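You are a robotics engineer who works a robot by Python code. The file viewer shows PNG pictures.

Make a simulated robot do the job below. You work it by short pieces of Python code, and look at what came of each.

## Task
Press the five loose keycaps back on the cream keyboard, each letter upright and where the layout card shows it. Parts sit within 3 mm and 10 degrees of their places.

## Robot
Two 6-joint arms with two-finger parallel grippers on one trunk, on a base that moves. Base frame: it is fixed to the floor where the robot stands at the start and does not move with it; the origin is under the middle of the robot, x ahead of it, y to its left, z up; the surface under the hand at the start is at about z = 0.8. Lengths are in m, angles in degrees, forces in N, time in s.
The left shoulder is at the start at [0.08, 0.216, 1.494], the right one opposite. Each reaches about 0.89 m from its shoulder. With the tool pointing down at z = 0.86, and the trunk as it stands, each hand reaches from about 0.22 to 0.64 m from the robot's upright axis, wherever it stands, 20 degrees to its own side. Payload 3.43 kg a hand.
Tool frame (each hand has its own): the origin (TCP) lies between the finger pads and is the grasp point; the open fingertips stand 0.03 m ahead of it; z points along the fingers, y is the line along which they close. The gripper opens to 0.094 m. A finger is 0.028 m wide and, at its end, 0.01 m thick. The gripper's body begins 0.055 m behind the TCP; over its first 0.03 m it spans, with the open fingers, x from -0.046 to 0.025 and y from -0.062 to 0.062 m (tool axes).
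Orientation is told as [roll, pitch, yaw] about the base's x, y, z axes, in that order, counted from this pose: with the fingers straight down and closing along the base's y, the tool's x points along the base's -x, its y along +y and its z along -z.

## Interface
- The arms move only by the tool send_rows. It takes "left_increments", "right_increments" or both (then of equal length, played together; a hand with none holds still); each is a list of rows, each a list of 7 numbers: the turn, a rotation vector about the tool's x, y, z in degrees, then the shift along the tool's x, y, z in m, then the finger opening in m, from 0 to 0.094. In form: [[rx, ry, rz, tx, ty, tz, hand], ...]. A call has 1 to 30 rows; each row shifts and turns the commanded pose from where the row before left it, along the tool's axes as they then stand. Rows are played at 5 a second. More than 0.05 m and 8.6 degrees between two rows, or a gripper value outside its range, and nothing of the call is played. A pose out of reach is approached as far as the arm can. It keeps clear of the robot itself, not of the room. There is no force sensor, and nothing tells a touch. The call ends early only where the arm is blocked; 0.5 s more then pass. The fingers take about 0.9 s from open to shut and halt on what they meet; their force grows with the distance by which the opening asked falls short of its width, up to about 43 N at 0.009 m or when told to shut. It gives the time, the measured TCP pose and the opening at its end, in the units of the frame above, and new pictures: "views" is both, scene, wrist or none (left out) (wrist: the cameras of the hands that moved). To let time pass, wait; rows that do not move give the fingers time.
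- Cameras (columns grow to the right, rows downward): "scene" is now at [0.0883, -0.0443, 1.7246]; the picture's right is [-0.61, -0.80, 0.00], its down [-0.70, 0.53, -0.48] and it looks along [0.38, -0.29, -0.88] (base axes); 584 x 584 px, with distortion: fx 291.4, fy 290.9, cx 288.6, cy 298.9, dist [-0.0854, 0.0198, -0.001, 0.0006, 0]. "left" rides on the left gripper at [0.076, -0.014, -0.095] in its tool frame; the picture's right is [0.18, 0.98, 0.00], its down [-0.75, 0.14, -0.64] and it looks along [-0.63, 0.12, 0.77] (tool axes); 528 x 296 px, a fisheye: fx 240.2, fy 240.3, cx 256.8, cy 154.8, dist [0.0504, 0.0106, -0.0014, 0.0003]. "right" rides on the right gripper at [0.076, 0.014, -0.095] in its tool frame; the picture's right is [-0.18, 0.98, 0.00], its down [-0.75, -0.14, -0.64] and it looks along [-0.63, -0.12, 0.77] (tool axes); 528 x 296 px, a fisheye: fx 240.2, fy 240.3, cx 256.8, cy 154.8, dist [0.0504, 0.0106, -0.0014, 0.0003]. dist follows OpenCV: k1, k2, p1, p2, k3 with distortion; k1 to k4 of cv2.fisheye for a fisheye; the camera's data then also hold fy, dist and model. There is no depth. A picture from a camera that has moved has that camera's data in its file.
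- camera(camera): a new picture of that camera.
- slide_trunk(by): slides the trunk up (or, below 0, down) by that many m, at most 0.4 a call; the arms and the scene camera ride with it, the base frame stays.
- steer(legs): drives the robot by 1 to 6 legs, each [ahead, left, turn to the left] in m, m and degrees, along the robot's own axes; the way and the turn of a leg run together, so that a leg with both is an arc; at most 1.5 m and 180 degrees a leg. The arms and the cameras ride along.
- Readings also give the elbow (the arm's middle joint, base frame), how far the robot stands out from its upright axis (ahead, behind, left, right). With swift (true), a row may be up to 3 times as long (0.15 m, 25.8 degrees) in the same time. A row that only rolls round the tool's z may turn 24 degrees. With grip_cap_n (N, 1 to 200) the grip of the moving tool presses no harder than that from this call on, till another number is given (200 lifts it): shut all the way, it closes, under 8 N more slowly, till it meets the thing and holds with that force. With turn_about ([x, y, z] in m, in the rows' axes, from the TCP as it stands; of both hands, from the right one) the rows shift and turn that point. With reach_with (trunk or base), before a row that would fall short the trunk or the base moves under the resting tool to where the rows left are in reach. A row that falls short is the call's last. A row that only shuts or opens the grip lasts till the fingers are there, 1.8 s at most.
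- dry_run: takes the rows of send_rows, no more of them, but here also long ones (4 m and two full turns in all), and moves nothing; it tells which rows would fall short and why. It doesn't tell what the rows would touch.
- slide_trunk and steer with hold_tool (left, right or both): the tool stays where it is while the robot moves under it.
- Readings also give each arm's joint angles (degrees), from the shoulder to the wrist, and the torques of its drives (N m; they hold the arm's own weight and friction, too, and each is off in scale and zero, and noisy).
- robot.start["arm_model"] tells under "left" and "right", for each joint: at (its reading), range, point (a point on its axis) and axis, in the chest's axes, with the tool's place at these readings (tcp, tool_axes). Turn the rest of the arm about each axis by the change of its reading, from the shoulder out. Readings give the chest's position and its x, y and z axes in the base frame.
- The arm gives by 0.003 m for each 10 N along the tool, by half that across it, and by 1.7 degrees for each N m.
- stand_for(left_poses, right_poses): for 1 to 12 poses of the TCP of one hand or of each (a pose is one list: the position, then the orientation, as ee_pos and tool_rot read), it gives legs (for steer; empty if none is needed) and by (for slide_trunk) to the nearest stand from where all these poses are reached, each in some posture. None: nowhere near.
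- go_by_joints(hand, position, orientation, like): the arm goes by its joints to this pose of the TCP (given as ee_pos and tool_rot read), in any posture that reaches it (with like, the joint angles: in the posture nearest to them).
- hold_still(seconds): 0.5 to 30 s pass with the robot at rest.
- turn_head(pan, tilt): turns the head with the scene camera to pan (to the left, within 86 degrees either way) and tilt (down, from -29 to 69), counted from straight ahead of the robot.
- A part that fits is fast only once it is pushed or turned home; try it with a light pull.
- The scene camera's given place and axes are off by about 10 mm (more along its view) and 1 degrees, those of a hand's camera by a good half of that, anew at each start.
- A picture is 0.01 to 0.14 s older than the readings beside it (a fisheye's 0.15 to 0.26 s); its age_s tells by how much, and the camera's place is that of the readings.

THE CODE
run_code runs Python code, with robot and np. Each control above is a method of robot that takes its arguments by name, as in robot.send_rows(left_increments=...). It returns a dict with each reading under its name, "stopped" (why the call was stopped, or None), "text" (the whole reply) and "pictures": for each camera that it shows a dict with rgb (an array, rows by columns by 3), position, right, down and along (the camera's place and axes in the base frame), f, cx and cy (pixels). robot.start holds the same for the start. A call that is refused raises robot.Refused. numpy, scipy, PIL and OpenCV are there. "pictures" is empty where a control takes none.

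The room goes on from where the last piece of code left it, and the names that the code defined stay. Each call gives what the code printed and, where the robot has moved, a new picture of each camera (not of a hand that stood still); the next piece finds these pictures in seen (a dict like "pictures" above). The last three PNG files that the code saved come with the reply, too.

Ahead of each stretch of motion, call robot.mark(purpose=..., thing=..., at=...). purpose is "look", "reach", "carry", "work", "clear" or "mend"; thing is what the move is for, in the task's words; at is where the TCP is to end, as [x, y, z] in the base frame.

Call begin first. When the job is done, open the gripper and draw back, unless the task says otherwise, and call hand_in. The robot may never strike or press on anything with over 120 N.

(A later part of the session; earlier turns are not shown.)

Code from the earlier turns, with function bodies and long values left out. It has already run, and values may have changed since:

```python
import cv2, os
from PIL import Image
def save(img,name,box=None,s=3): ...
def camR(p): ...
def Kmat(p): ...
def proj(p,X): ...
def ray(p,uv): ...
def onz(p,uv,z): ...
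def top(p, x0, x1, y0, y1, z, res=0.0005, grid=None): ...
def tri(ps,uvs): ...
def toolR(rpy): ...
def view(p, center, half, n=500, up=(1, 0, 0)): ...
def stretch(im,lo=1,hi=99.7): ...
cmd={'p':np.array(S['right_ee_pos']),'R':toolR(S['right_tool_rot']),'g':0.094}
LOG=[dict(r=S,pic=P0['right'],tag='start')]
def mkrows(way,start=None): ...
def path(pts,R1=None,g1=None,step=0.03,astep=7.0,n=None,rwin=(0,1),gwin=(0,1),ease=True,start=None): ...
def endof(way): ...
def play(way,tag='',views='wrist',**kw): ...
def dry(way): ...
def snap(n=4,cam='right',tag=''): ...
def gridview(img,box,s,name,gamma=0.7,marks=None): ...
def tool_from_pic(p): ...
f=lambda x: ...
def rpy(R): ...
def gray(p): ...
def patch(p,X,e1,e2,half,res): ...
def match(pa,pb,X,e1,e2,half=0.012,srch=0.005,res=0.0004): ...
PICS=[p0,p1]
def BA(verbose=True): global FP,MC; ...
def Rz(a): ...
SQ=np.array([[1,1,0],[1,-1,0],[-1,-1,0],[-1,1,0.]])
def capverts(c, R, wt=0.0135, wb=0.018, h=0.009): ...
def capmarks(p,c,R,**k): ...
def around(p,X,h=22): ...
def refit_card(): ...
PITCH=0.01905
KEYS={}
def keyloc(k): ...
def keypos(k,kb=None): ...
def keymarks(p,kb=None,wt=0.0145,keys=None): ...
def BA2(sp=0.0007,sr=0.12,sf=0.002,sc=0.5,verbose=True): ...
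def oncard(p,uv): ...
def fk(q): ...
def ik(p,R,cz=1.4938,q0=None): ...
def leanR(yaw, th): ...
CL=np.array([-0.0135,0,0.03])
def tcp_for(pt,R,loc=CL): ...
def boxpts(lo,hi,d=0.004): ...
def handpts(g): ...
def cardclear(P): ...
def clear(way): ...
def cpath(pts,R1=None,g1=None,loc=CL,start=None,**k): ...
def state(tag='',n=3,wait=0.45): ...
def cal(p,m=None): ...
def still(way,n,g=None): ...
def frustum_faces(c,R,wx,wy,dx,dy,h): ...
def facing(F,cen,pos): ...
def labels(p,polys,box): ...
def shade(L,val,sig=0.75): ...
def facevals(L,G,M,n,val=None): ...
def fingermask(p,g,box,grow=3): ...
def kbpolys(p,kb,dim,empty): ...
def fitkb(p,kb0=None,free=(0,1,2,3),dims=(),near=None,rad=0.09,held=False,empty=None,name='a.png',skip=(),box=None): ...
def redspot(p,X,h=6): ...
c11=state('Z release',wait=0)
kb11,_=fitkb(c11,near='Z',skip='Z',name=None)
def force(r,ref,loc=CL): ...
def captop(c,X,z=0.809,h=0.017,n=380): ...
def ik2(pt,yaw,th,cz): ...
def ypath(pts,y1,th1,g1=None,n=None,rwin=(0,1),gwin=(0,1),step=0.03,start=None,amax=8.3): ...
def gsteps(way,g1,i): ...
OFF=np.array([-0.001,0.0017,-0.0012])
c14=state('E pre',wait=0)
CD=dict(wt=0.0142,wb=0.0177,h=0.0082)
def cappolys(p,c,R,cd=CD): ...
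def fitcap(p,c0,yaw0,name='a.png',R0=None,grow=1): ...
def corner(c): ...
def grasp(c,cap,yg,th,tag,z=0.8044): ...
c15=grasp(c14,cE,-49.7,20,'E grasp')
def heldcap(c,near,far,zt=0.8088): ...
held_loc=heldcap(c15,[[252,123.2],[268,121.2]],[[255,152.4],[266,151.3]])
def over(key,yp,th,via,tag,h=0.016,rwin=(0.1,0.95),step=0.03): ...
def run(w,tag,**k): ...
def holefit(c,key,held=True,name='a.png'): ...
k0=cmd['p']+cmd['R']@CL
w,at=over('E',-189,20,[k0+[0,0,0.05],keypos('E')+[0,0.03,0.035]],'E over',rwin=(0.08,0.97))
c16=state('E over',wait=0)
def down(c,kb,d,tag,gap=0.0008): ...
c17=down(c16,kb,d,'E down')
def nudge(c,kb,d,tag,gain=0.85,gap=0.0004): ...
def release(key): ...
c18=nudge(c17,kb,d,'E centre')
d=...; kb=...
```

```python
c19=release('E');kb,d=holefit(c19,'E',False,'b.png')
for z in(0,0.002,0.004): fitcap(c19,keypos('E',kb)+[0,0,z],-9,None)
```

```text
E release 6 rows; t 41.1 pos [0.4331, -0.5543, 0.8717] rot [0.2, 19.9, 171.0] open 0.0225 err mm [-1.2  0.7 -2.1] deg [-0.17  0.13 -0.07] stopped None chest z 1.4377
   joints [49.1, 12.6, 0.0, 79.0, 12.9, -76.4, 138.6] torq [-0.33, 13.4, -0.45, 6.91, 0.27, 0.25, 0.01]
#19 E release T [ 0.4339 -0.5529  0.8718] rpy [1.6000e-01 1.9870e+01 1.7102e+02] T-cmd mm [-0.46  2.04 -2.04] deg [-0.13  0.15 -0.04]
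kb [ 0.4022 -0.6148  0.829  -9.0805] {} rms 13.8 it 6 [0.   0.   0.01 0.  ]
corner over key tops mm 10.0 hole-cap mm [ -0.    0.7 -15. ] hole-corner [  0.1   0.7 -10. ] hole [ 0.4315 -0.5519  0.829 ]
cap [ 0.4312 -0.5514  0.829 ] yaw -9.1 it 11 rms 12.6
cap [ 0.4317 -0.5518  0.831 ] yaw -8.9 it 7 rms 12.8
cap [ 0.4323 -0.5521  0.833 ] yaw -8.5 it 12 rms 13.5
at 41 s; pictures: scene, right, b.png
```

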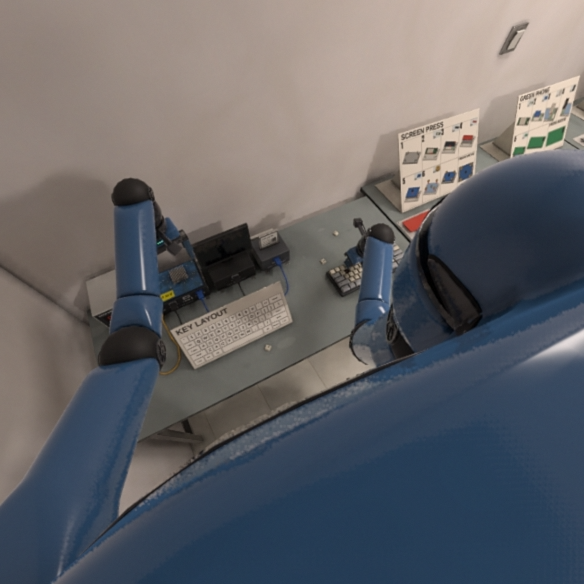

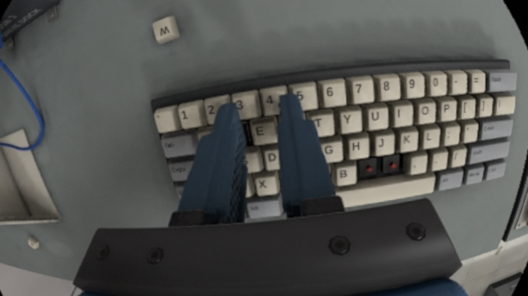

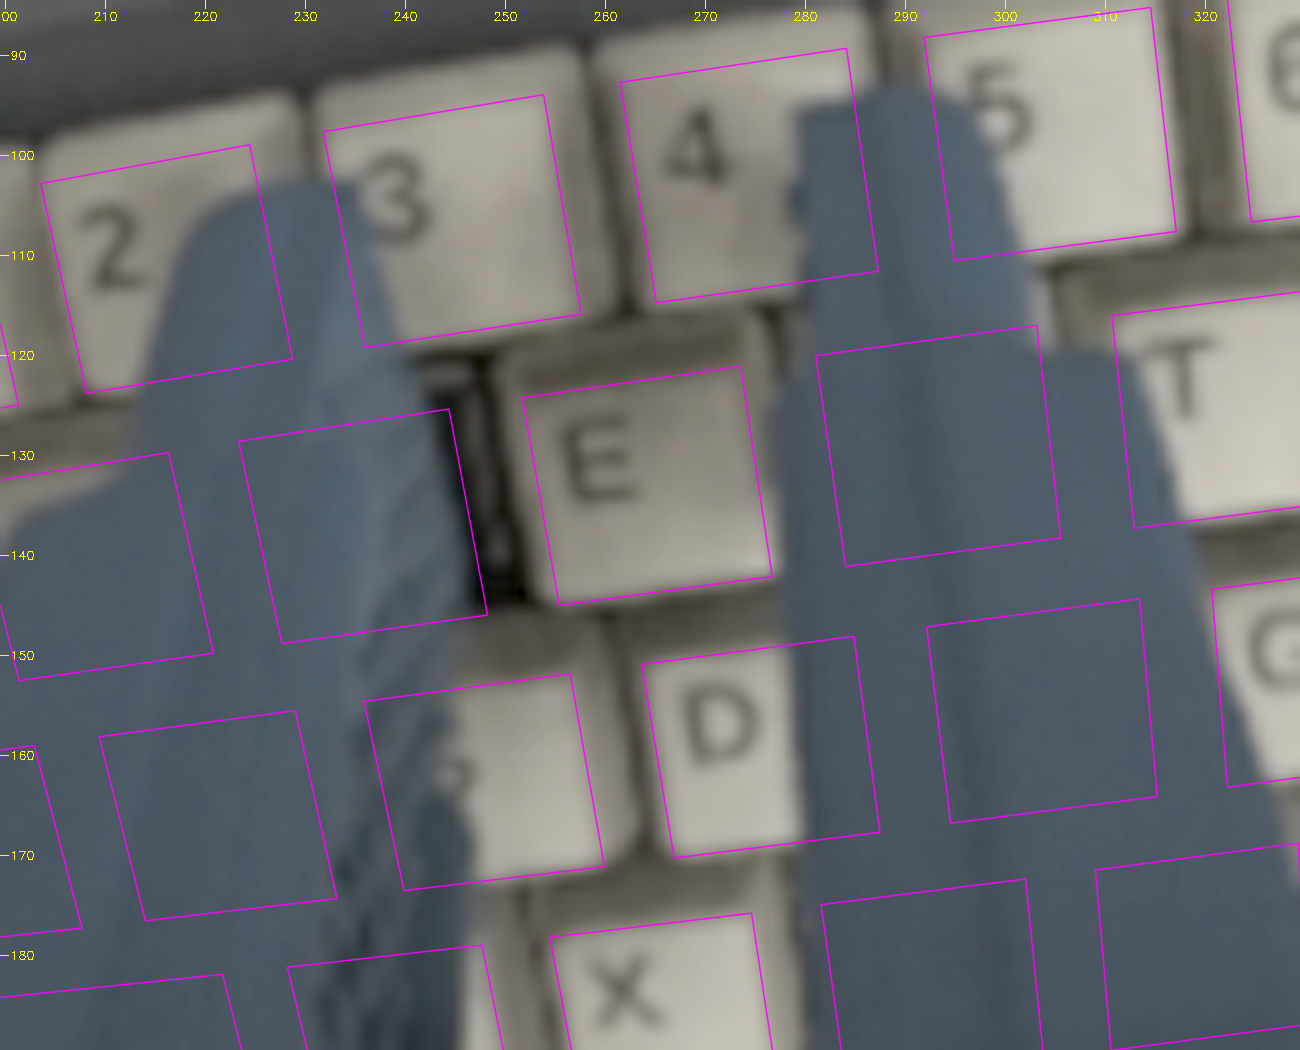

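```python
def press(c,kb,key,ot=0.009):
    k0=cmd['p']+cmd['R']@CL;d=keypos(key,kb)-corner(c);y,th=np.radians(cmd['yt'])
    lat=-np.array([np.cos(y),np.sin(y),0])*0.0006
    ref=LOG[-1]['r']['right_joint torques']
    robot.mark(purpose='work',thing='keycap '+key,at=[float(v) for v in tcp_for(keypos(key,kb),cmd['R'])])
    w=[(cmd['p'].copy(),cmd['R'],0.0)]
    w+=cpath([k0+d+[0,0,0.002],k0+d+lat-[0,0,ot]],start=endof(w),n=6);r=play(still(w,2),key+' press');print('force',force(r,ref))
    c2=state(key+' press',wait=0);holefit(c2,key,False,None);return c2
c20=press(c19,kb,'E')
EMPTY=set('NMW')
cN,yN=fitcap(cal(PICS[1]),[0.3765,-0.1545,0.8088],-143)
fitcap(cal(PICS[0]),cN,yN,None)
print(proj(c20,cN))
cW,yW=fitcap(c20,[0.5255,-0.5048,0.8088],175,'b.png')
```

```text
E press 9 rows; t 44.3 pos [0.4352, -0.5537, 0.8627] rot [0.1, 20.1, 171.1] open 0.0 err mm [0.2 0.7 7.9] deg [-0.11 -0.08  0.07] stopped None chest z 1.4395
   joints [49.0, 13.1, 0.0, 76.2, 13.2, -74.0, 138.0] torq [0.82, 7.35, -0.39, 2.61, -0.75, 0.04, -0.02]
force [ -0.3  -2.7 -13.4]
#20 E press T [ 0.4349 -0.5528  0.8629] rpy [6.0000e-02 2.0120e+01 1.7104e+02] T-cmd mm [-0.14  1.58  8.05] deg [-0.08 -0.11  0.02]
kb [ 0.402  -0.6161  0.8298 -9.0381] {} rms 15.2 it 4 [0.01 0.   0.01 0.  ]
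corner over key tops mm 0.3 hole-cap mm [-1.3 -0.8 -5.2] hole-corner [-1.2 -0.8 -0.3] hole [ 0.4313 -0.5532  0.8298]
cap [ 0.3746 -0.1543  0.8088] yaw -144.6 it 24 rms 9.8
cap [ 0.3753 -0.155   0.8088] yaw -142.3 it 24 rms 7.6
[ 27.17972218 248.19325479]
cap [ 0.5265 -0.5043  0.8088] yaw 175.1 it 7 rms 9.7
at 44 s; pictures: scene, right, a.png, b.png
```

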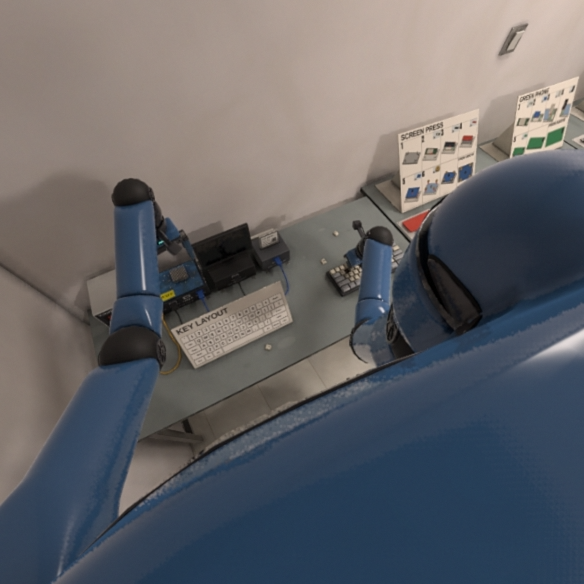

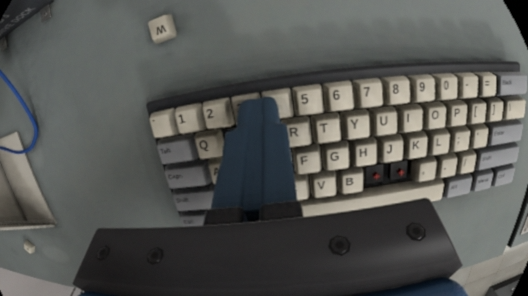

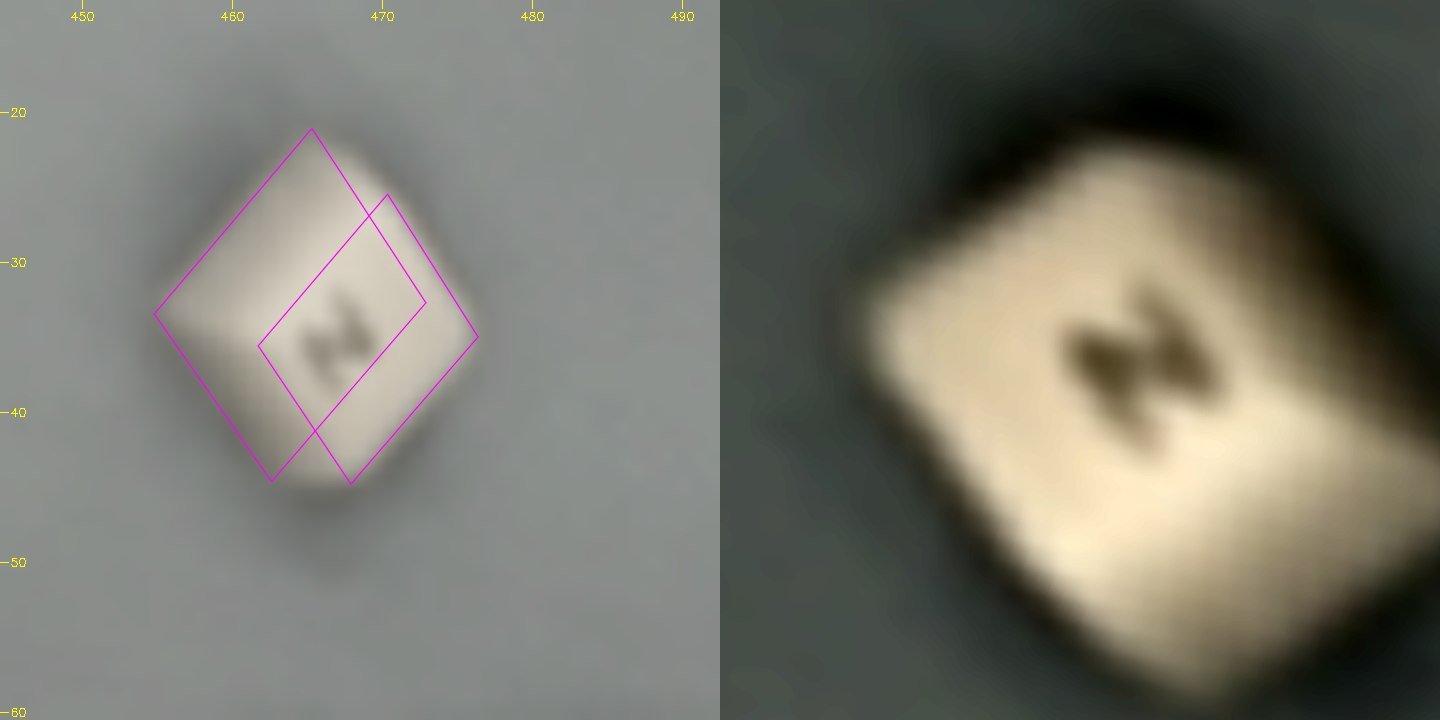

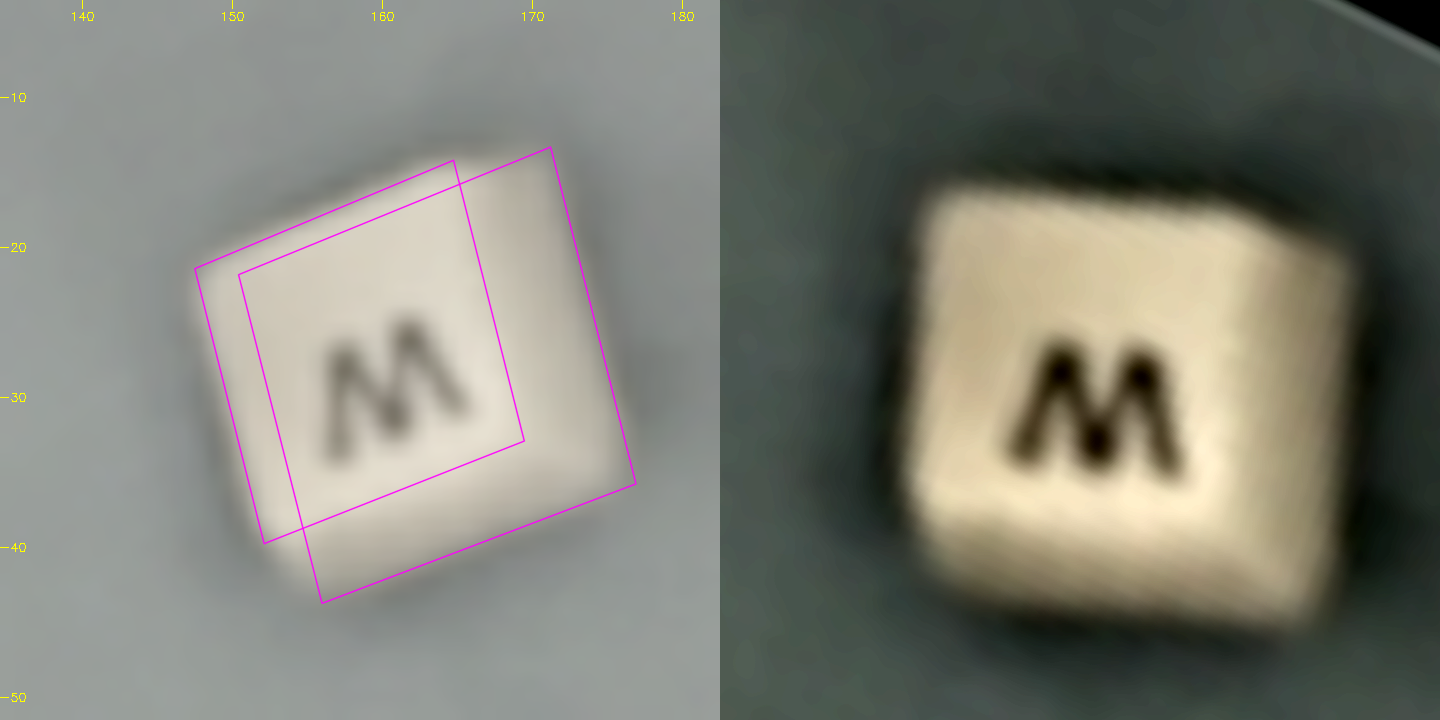

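```python
p=c14;EM=EMPTY;kb14,_=fitkb(p,near='Z',rad=0.07,skip='Z',empty=set('NMWE'),name=None,free=(0,1))
def viewm(p,center,half,n,polys,up=(0,0,1)):
    im=stretch(view(p,center,half,n,up)).copy();c=np.array(center,float);z=c-p['position'];D=np.linalg.norm(z);z/=D
    x=np.cross(z,np.array(up,float));x/=np.linalg.norm(x);y=np.cross(z,x);h=(half,half) if np.isscalar(half) else half
    for P,col in polys:
        v=P-p['position'];v=v/(v@z)[:,None]*D;q=np.c_[(v@x+h[0]),(v@y+h[1])]/(2*h[0])*(n-1)
        cv2.polylines(im,[(q*16).round().astype(np.int32)],True,col,1,cv2.LINE_AA,4)
    return im
def keyquad(k,kb,dz=0,wt=0.0142): return keypos(k,kb)+[0,0,dz]+(SQ*[wt/2,wt/2+(KEYS[k][2]-1)*PITCH/2,0])@Rz(kb[3]).T
polys=[(keyquad(k,kb14),(255,0,255)) for k in('Z','X','LShift','Win','LAlt','LCtrl','A','Caps')]+[(keyquad('Z',kb14,0.002),(0,255,0))]
Image.fromarray(viewm(p,keypos('Z'),0.03,1000,polys)).save('a.png')
for z in(-0.001,0,0.001,0.002,0.003): 
    print(z,end=' ');c_,_=fitcap(c11,keypos('Z',kb11)+[0,0,z],-9,None)
print(keypos('Z',kb11))
```

```text
kb [ 0.4003 -0.6141  0.8294 -9.    ] {} rms 11.9 it 6 [-0.02 -0.01]
-0.001 cap [ 0.3968 -0.5232  0.8282] yaw -8.8 it 10 rms 7.8
0 cap [ 0.3969 -0.5232  0.8292] yaw -8.8 it 10 rms 8.0
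0.001 cap [ 0.397  -0.5232  0.8302] yaw -8.7 it 9 rms 8.0
0.002 cap [ 0.397  -0.5232  0.8312] yaw -8.7 it 11 rms 8.2
0.003 cap [ 0.3972 -0.5232  0.8322] yaw -8.6 it 8 rms 8.5
[ 0.39737474 -0.52283484  0.8291773 ]
at 44 s; pictures: a.png
```

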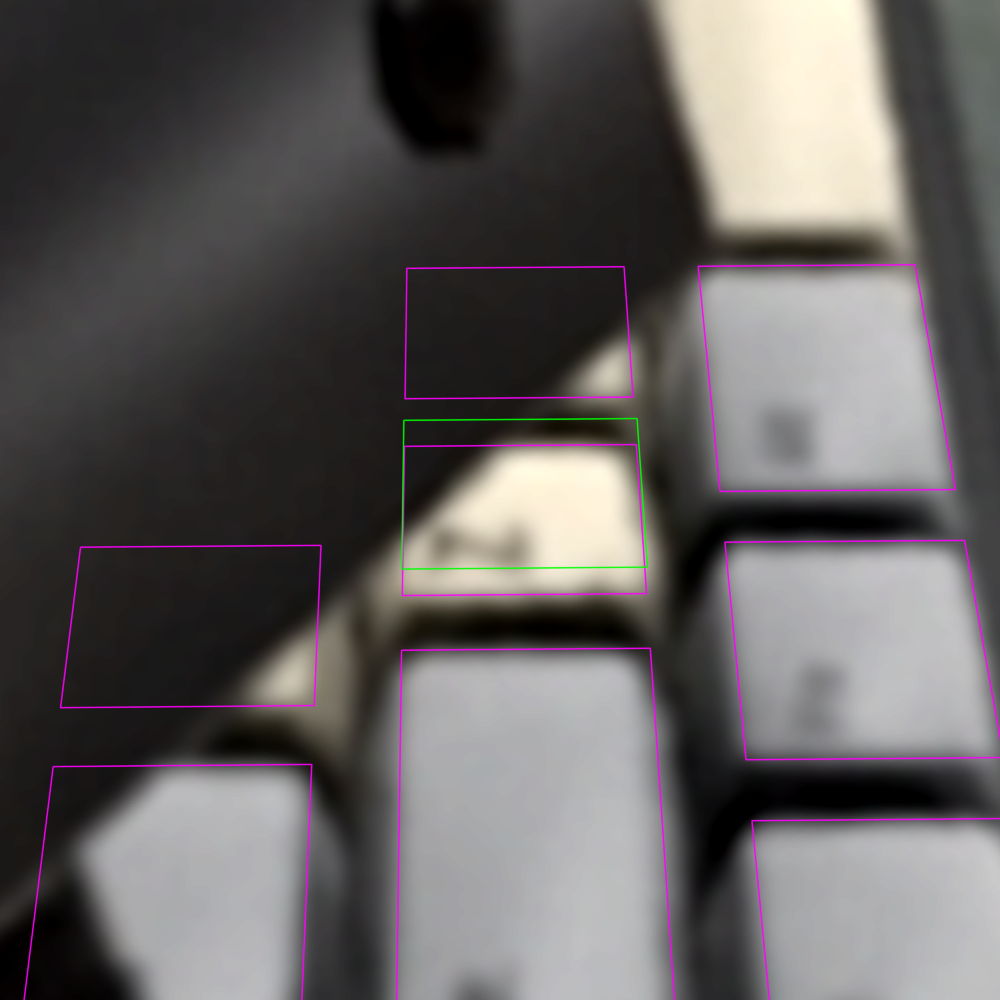

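```python
ref=LOG[-2]['r']['right_joint torques']
r=play(still(cpath([cmd['p']+cmd['R']@CL+[0,0,-0.0035]],n=2),2),'E press2');print(force(r,ref))
c21=state('E press2',wait=0);_=holefit(c21,'E',False,None)
```

```text
E press2 4 rows; t 45.2 pos [0.4351, -0.5536, 0.8627] rot [0.2, 20.2, 171.1] open 0.0 err mm [ 0.1  0.8 11.4] deg [-0.22 -0.17  0.03] stopped None chest z 1.4388
   joints [49.0, 13.2, 0.0, 76.0, 13.2, -73.8, 138.0] torq [0.75, 5.03, -0.49, 0.95, -1.04, -0.02, 0.0]
[  0.2  -3.5 -18.8]
#21 E press2 T [ 0.4348 -0.5527  0.8628] rpy [1.4000e-01 2.0220e+01 1.7104e+02] T-cmd mm [-0.2   1.68 11.51] deg [-0.16 -0.19 -0.01]
kb [ 0.402  -0.6161  0.8298 -9.0508] {} rms 15.6 it 5 [0.   0.   0.01 0.  ]
corner over key tops mm 0.2 hole-cap mm [-1.4 -0.8 -5.2] hole-corner [-1.3 -0.8 -0.2] hole [ 0.4313 -0.5532  0.8298]
at 45 s; pictures: scene
```

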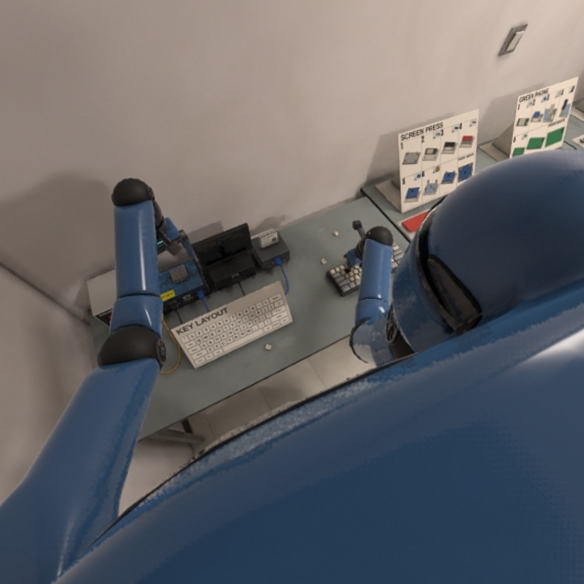

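```python
k0=cmd['p']+cmd['R']@CL
tN=np.array([0.3745,-0.155,0.824])
w=ypath([k0+[0,0,0.045],[0.365,-0.33,0.875],tN+[-0.008,-0.01,0.035],tN-OFF],-143.5,16,rwin=(0.15,0.9),step=0.04)
w=still(gsteps(w,0.027,3),2)
print(len(w));clear(w[::2]+cpath([tN*[1,1,0]+[0,0,0.804]],start=endof(w),n=2));dry(w)
mc=min(cardclear(p+P@R_.T).min() for p,R_,g in w for P in handpts(g).values());print(mc)
if mc>0.008:
    robot.mark(purpose='reach',thing='keycap N',at=[float(v) for v in tcp_for([*tN[:2],0.805],leanR(-143.5,16))])
    r=run(w,'N pre');cmd['yt']=(-143.5,16)
    c22=state('N pre',wait=0);print('corner',corner(c22).round(4))
    cN,yN=fitcap(c22,cN,-143.5)
    save(c22['rgb'],'b.png',None,3)
```

```text
18
f-1 card mm [257. 236. 163.  99.  55.  54.  62.  52.  43.  38.  33.] zmin 0.8039
f+1 card mm [275. 254. 207. 138.  72.  36.  40.  29.  19.  14.  10.] zmin 0.8039
body card mm [225. 204. 151. 110. 105.  79.  75.  62.  53.  48.  44.] zmin 0.8767
cam card mm [271. 255. 194. 123.  76.  67.  73.  62.  52.  48.  43.] zmin 0.9291
every row is in reach
0.01905303835053571
N pre 18 rows; t 48.9 pos [0.3777, -0.1547, 0.8574] rot [0.0, 15.9, -143.5] open 0.0271 err mm [-1.6 -0.8 -0.4] deg [-0.06  0.08  0.  ] stopped None chest z 1.4391
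   joints [-6.4, -16.2, 0.0, 108.1, 8.1, -78.1, 149.2] torq [-0.13, 4.19, -0.49, 7.28, 0.24, 0.24, 0.02]
#22 N pre T [ 0.3769 -0.153   0.8567] rpy [-7.0000e-02  1.5870e+01 -1.4351e+02] T-cmd mm [-2.35  0.93 -1.06] deg [-0.02  0.14  0.01]
corner [ 0.3731 -0.1558  0.8241]
cap [ 0.3749 -0.1556  0.8088] yaw -144.6 it 14 rms 11.7
at 49 s; pictures: scene, right, a.png, b.png
```

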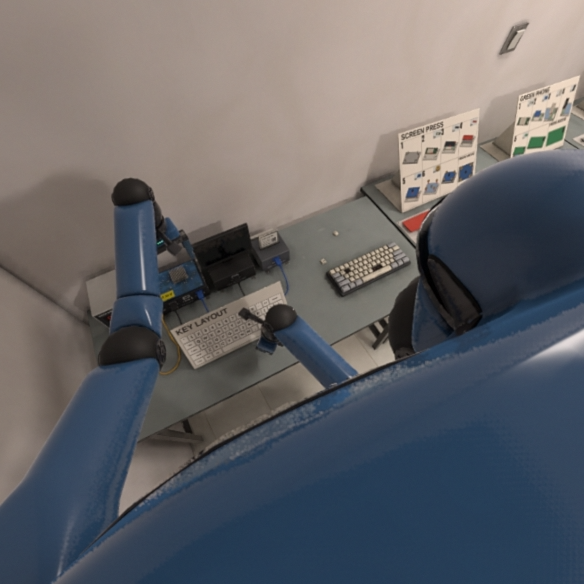

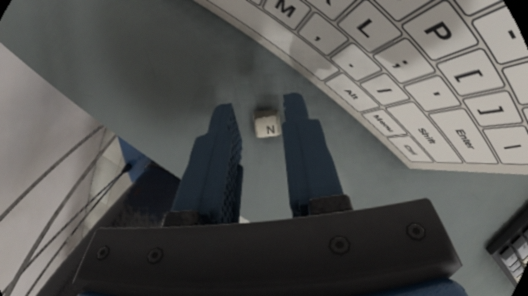

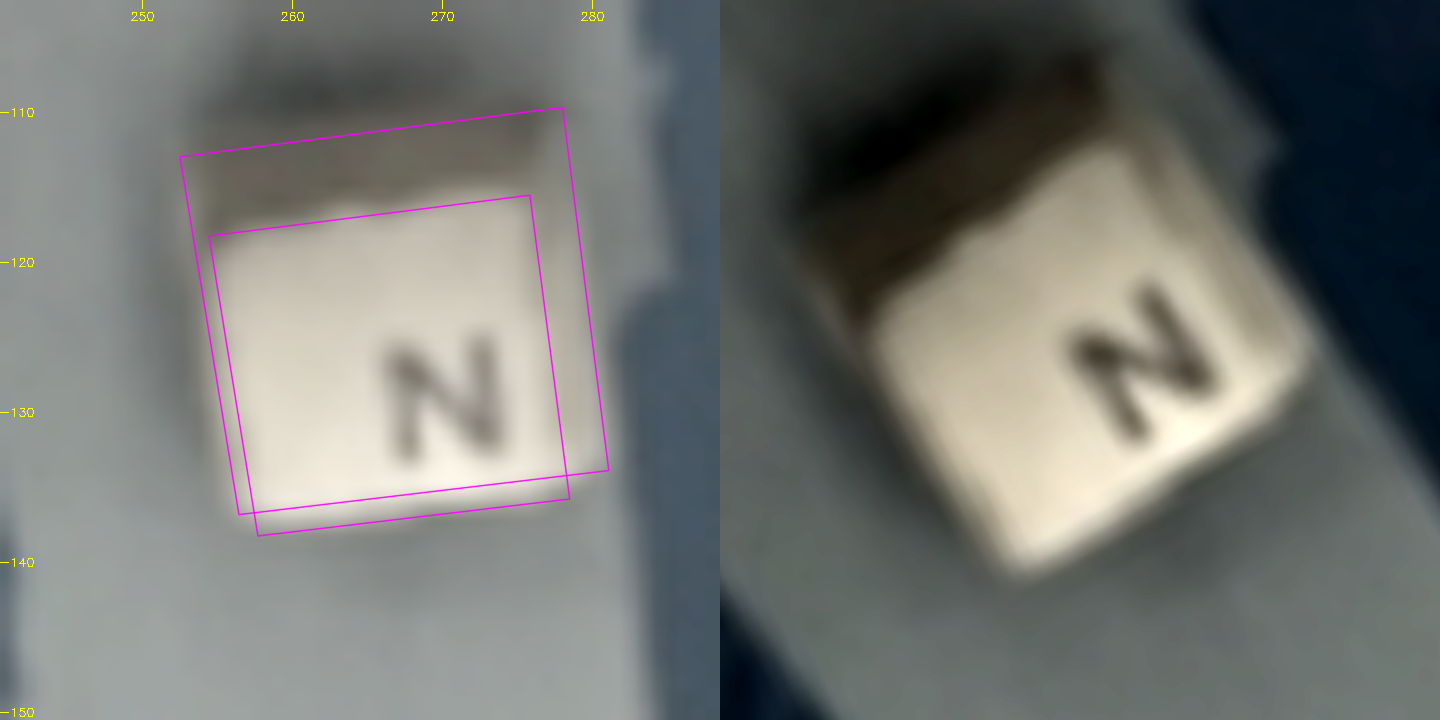

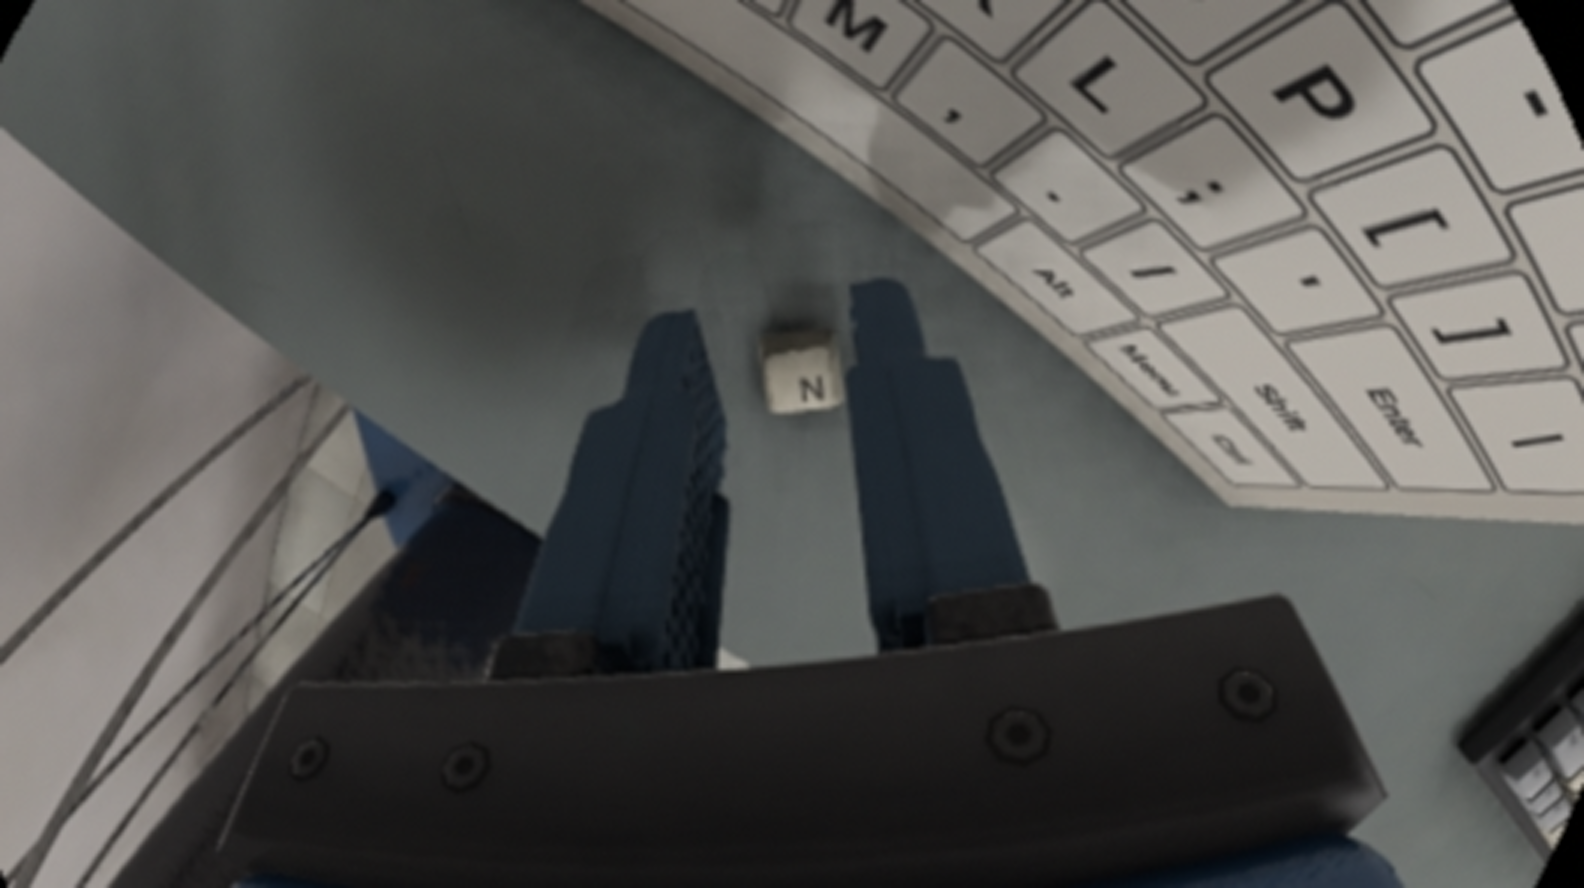

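```python
c23=grasp(c22,cN,-144.6,16,'N grasp',z=0.8048)
gridview(stretch(c23['rgb'],0.5,99.9),(235,105,290,165),16,'a.png',0.7,capmarks(c23,cN,Rz(yN),**CD))
```

```text
delta mm [  0.8  -0.5 -19.3]
N grasp 8 rows; t 51.7 pos [0.3785, -0.1558, 0.8371] rot [-0.2, 15.8, -144.4] open 0.0153 err mm [-1.7 -1.3 -1.3] deg [0.04 0.27 0.25] stopped None chest z 1.4391
   joints [-6.2, -15.6, 0.0, 104.0, 8.2, -74.7, 149.4] torq [0.2, 4.66, -0.45, 6.57, 0.19, 0.1, -0.02]
#23 N grasp T [ 0.379  -0.1545  0.8373] rpy [-1.4000e-01  1.5830e+01 -1.4438e+02] T-cmd mm [-1.22  0.01 -1.08] deg [0.01 0.22 0.26]
corner [ 0.375  -0.1572  0.8048]
at 52 s; pictures: scene, right, a.png
```

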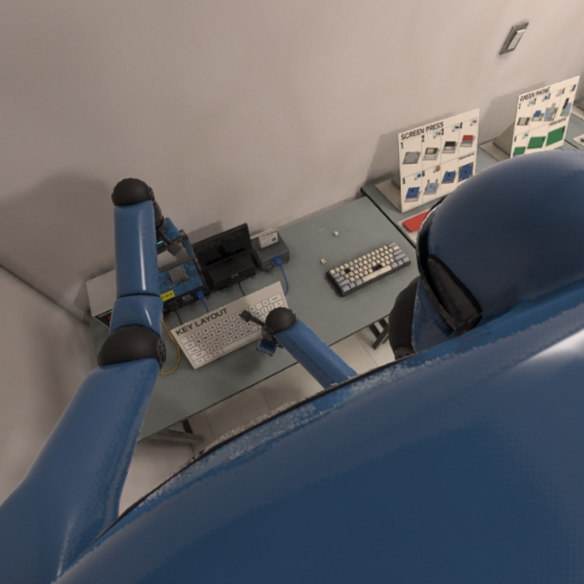

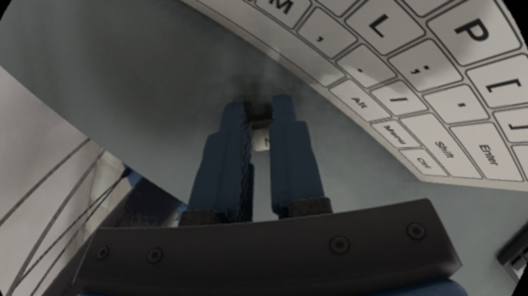

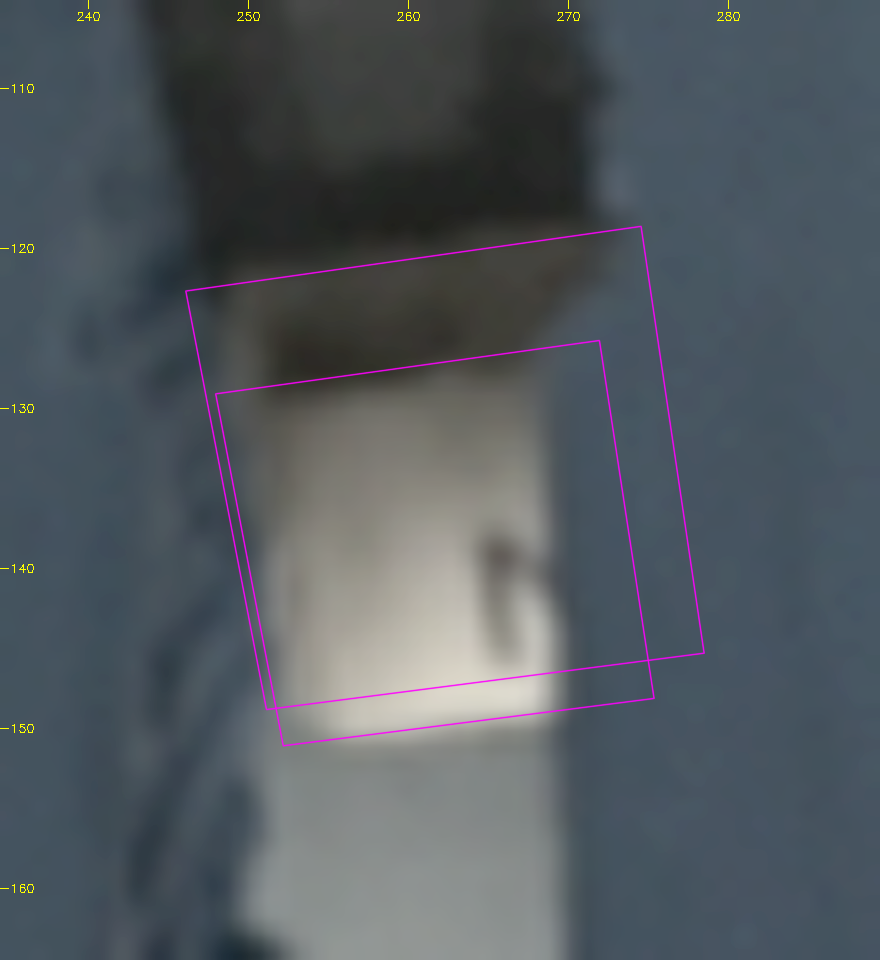

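```python
held_loc=heldcap(c23,[[252,120.8],[268,118.8]],[[256,151.3],[267,150.1]])
k0=cmd['p']+cmd['R']@CL;OFF=np.array([-0.0013,0.0008,-0.001])
w,at=over('N',-9,16,[k0+[-0.005,-0.005,0.055],[0.365,-0.36,0.875],keypos('N')+[0,0.03,0.035]],'N over',rwin=(0.1,0.97),step=0.04)
dry(w[:30])
mc=min(cardclear(p+P@R_.T).min() for p,R_,g in w for P in handpts(0.016).values())
if mc>0.008:
    robot.mark(purpose='carry',thing='keycap N',at=[float(v) for v in at])
    r=run(w,'N over');cmd['yt']=(-9,16)
    c24=state('N over',wait=0);kb,d=holefit(c24,'N')
    save(c24['rgb'],'b.png',None,3)
```

```text
cap centre along lean dir, mm [-1.5 -1.3] [-0.4 -0.3] depth 4.0
25 rows, card clearance 18
every row is in reach
N over 25 rows; t 56.9 pos [0.379, -0.6185, 0.8767] rot [-0.1, 16.0, -8.8] open 0.0154 err mm [-0.2 -0.6 -2.3] deg [-0.09  0.01  0.23] stopped None chest z 1.4391
   joints [49.1, 34.3, 0.0, 46.8, -10.3, -93.3, -39.8] torq [-0.01, 19.1, -0.49, 6.25, -0.21, -0.29, 0.01]
#24 N over T [ 0.3799 -0.6168  0.8767] rpy [-0.07 15.95 -8.83] T-cmd mm [ 0.62  1.15 -2.3 ] deg [-0.07 -0.04  0.19]
kb [ 0.4014 -0.617   0.829  -9.0003] {} rms 19.1 it 4 [ 0.01 -0.   -0.01 -0.  ]
corner over key tops mm 15.1 hole-cap mm [ -1.8  -1.3 -19.1] hole-corner [ -2.7  -1.2 -15.1] hole [ 0.3818 -0.6187  0.829 ]
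at 57 s; pictures: scene, right, a.png, b.png
```

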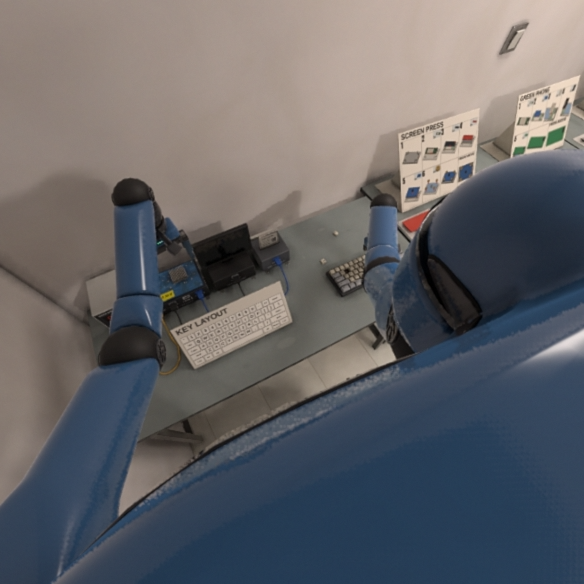

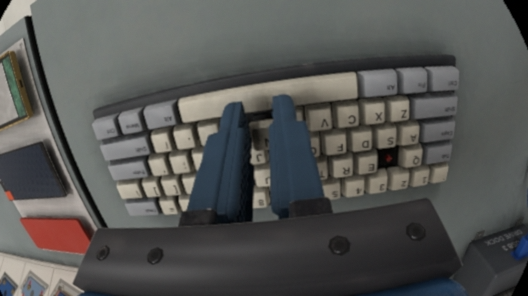

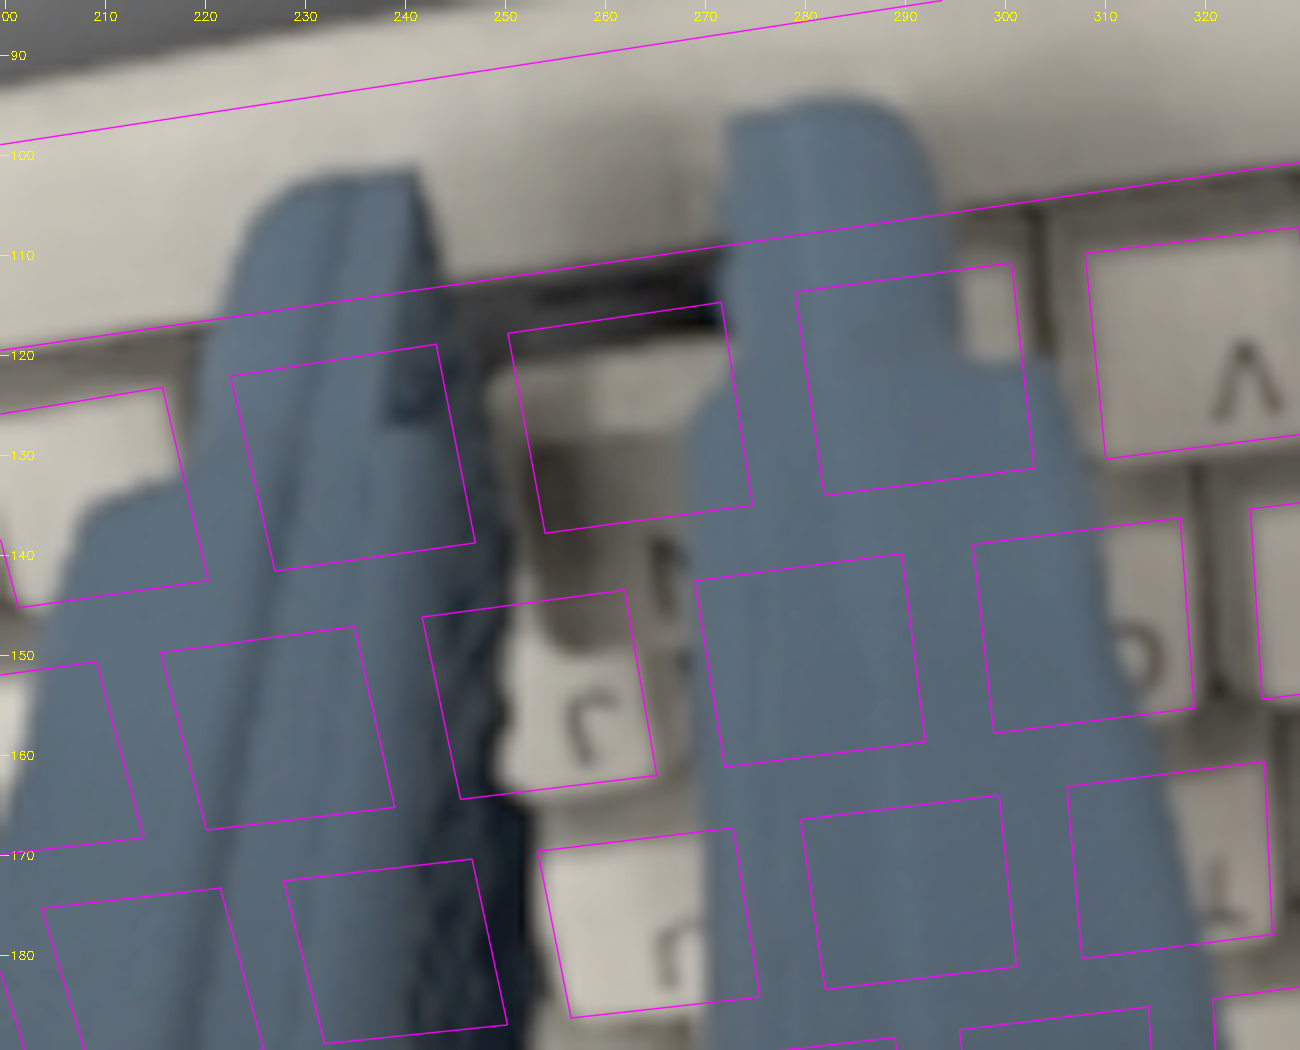

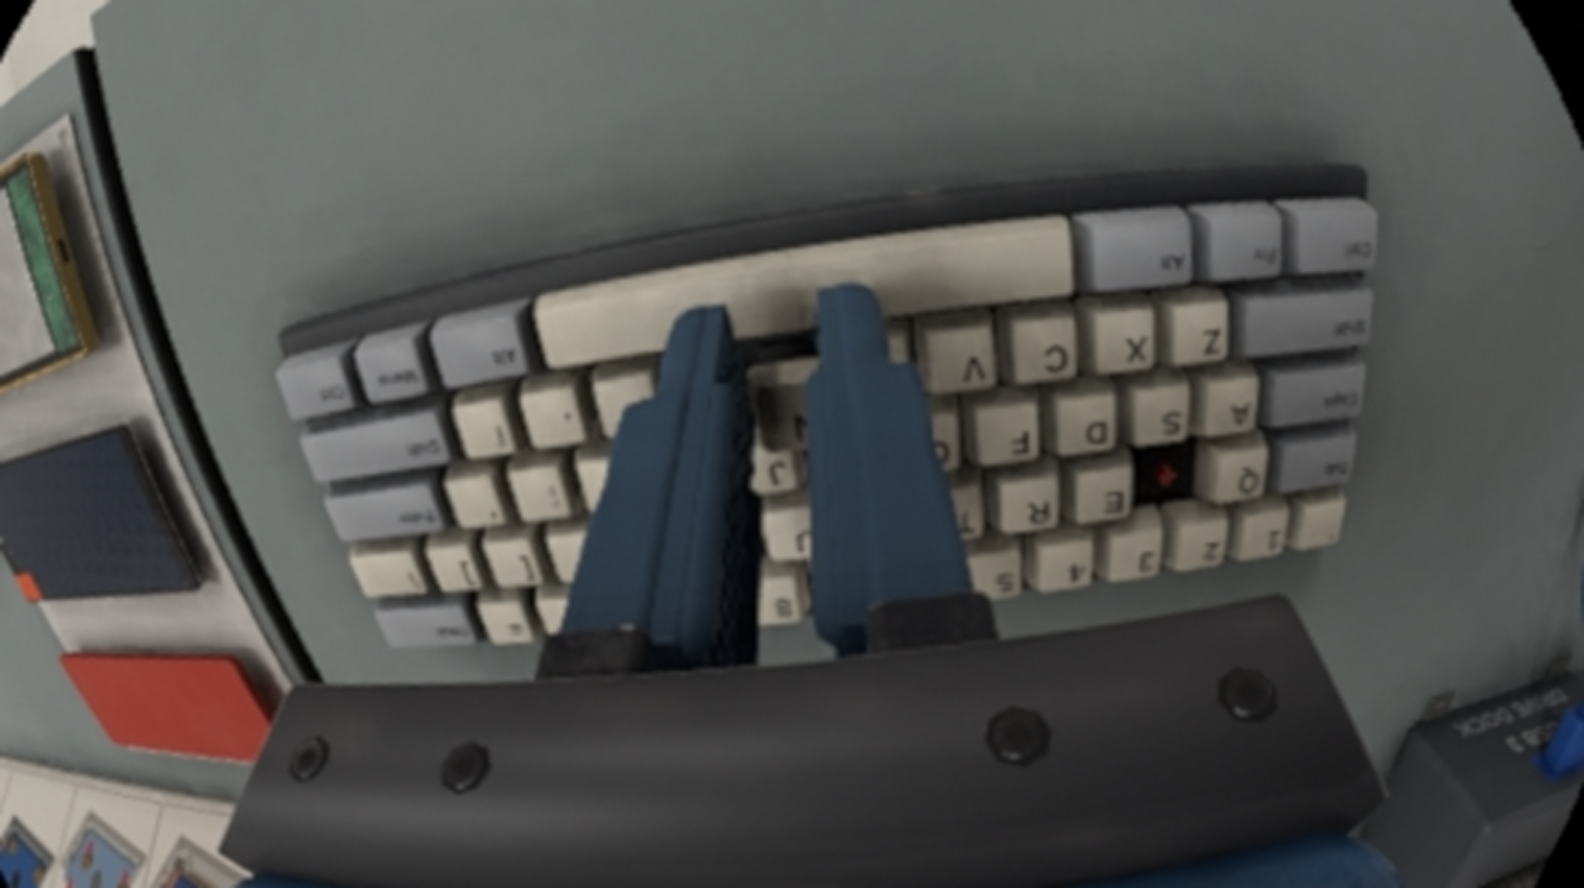

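```python
c25=down(c24,kb,d+[0.0002,0,0],'N down');kb,d=holefit(c25,'N')
polys=[(keyquad(k,kb),(255,0,255)) for k in('Z','X','LShift','A','S','E','R','Q','D','3','4')]
Image.fromarray(viewm(c25,keypos('S'),(0.045,0.03),1300,polys)).save('b.png')
```

```text
N down 7 rows; t 58.3 pos [0.3769, -0.6174, 0.8639] rot [-0.1, 16.0, -8.9] open 0.0154 err mm [-0.7  1.8 -0.8] deg [-0.09  0.01  0.13] stopped None chest z 1.4391
   joints [49.4, 35.1, 0.0, 42.9, -10.3, -90.3, -39.4] torq [-0.24, 19.43, -0.49, 6.26, -0.19, -0.3, 0.01]
#25 N down T [ 0.3768 -0.6171  0.8645] rpy [-0.08 15.97 -8.88] T-cmd mm [-0.78  2.14 -0.12] deg [-0.08 -0.02  0.15]
kb [ 0.4007 -0.616   0.829  -8.9996] {} rms 21.8 it 4 [-0.01  0.    0.   -0.  ]
corner over key tops mm 3.0 hole-cap mm [ 0.5  0.  -7. ] hole-corner [-0.3  0.1 -3. ] hole [ 0.3811 -0.6177  0.829 ]
at 58 s; pictures: scene, right, a.png, b.png
```

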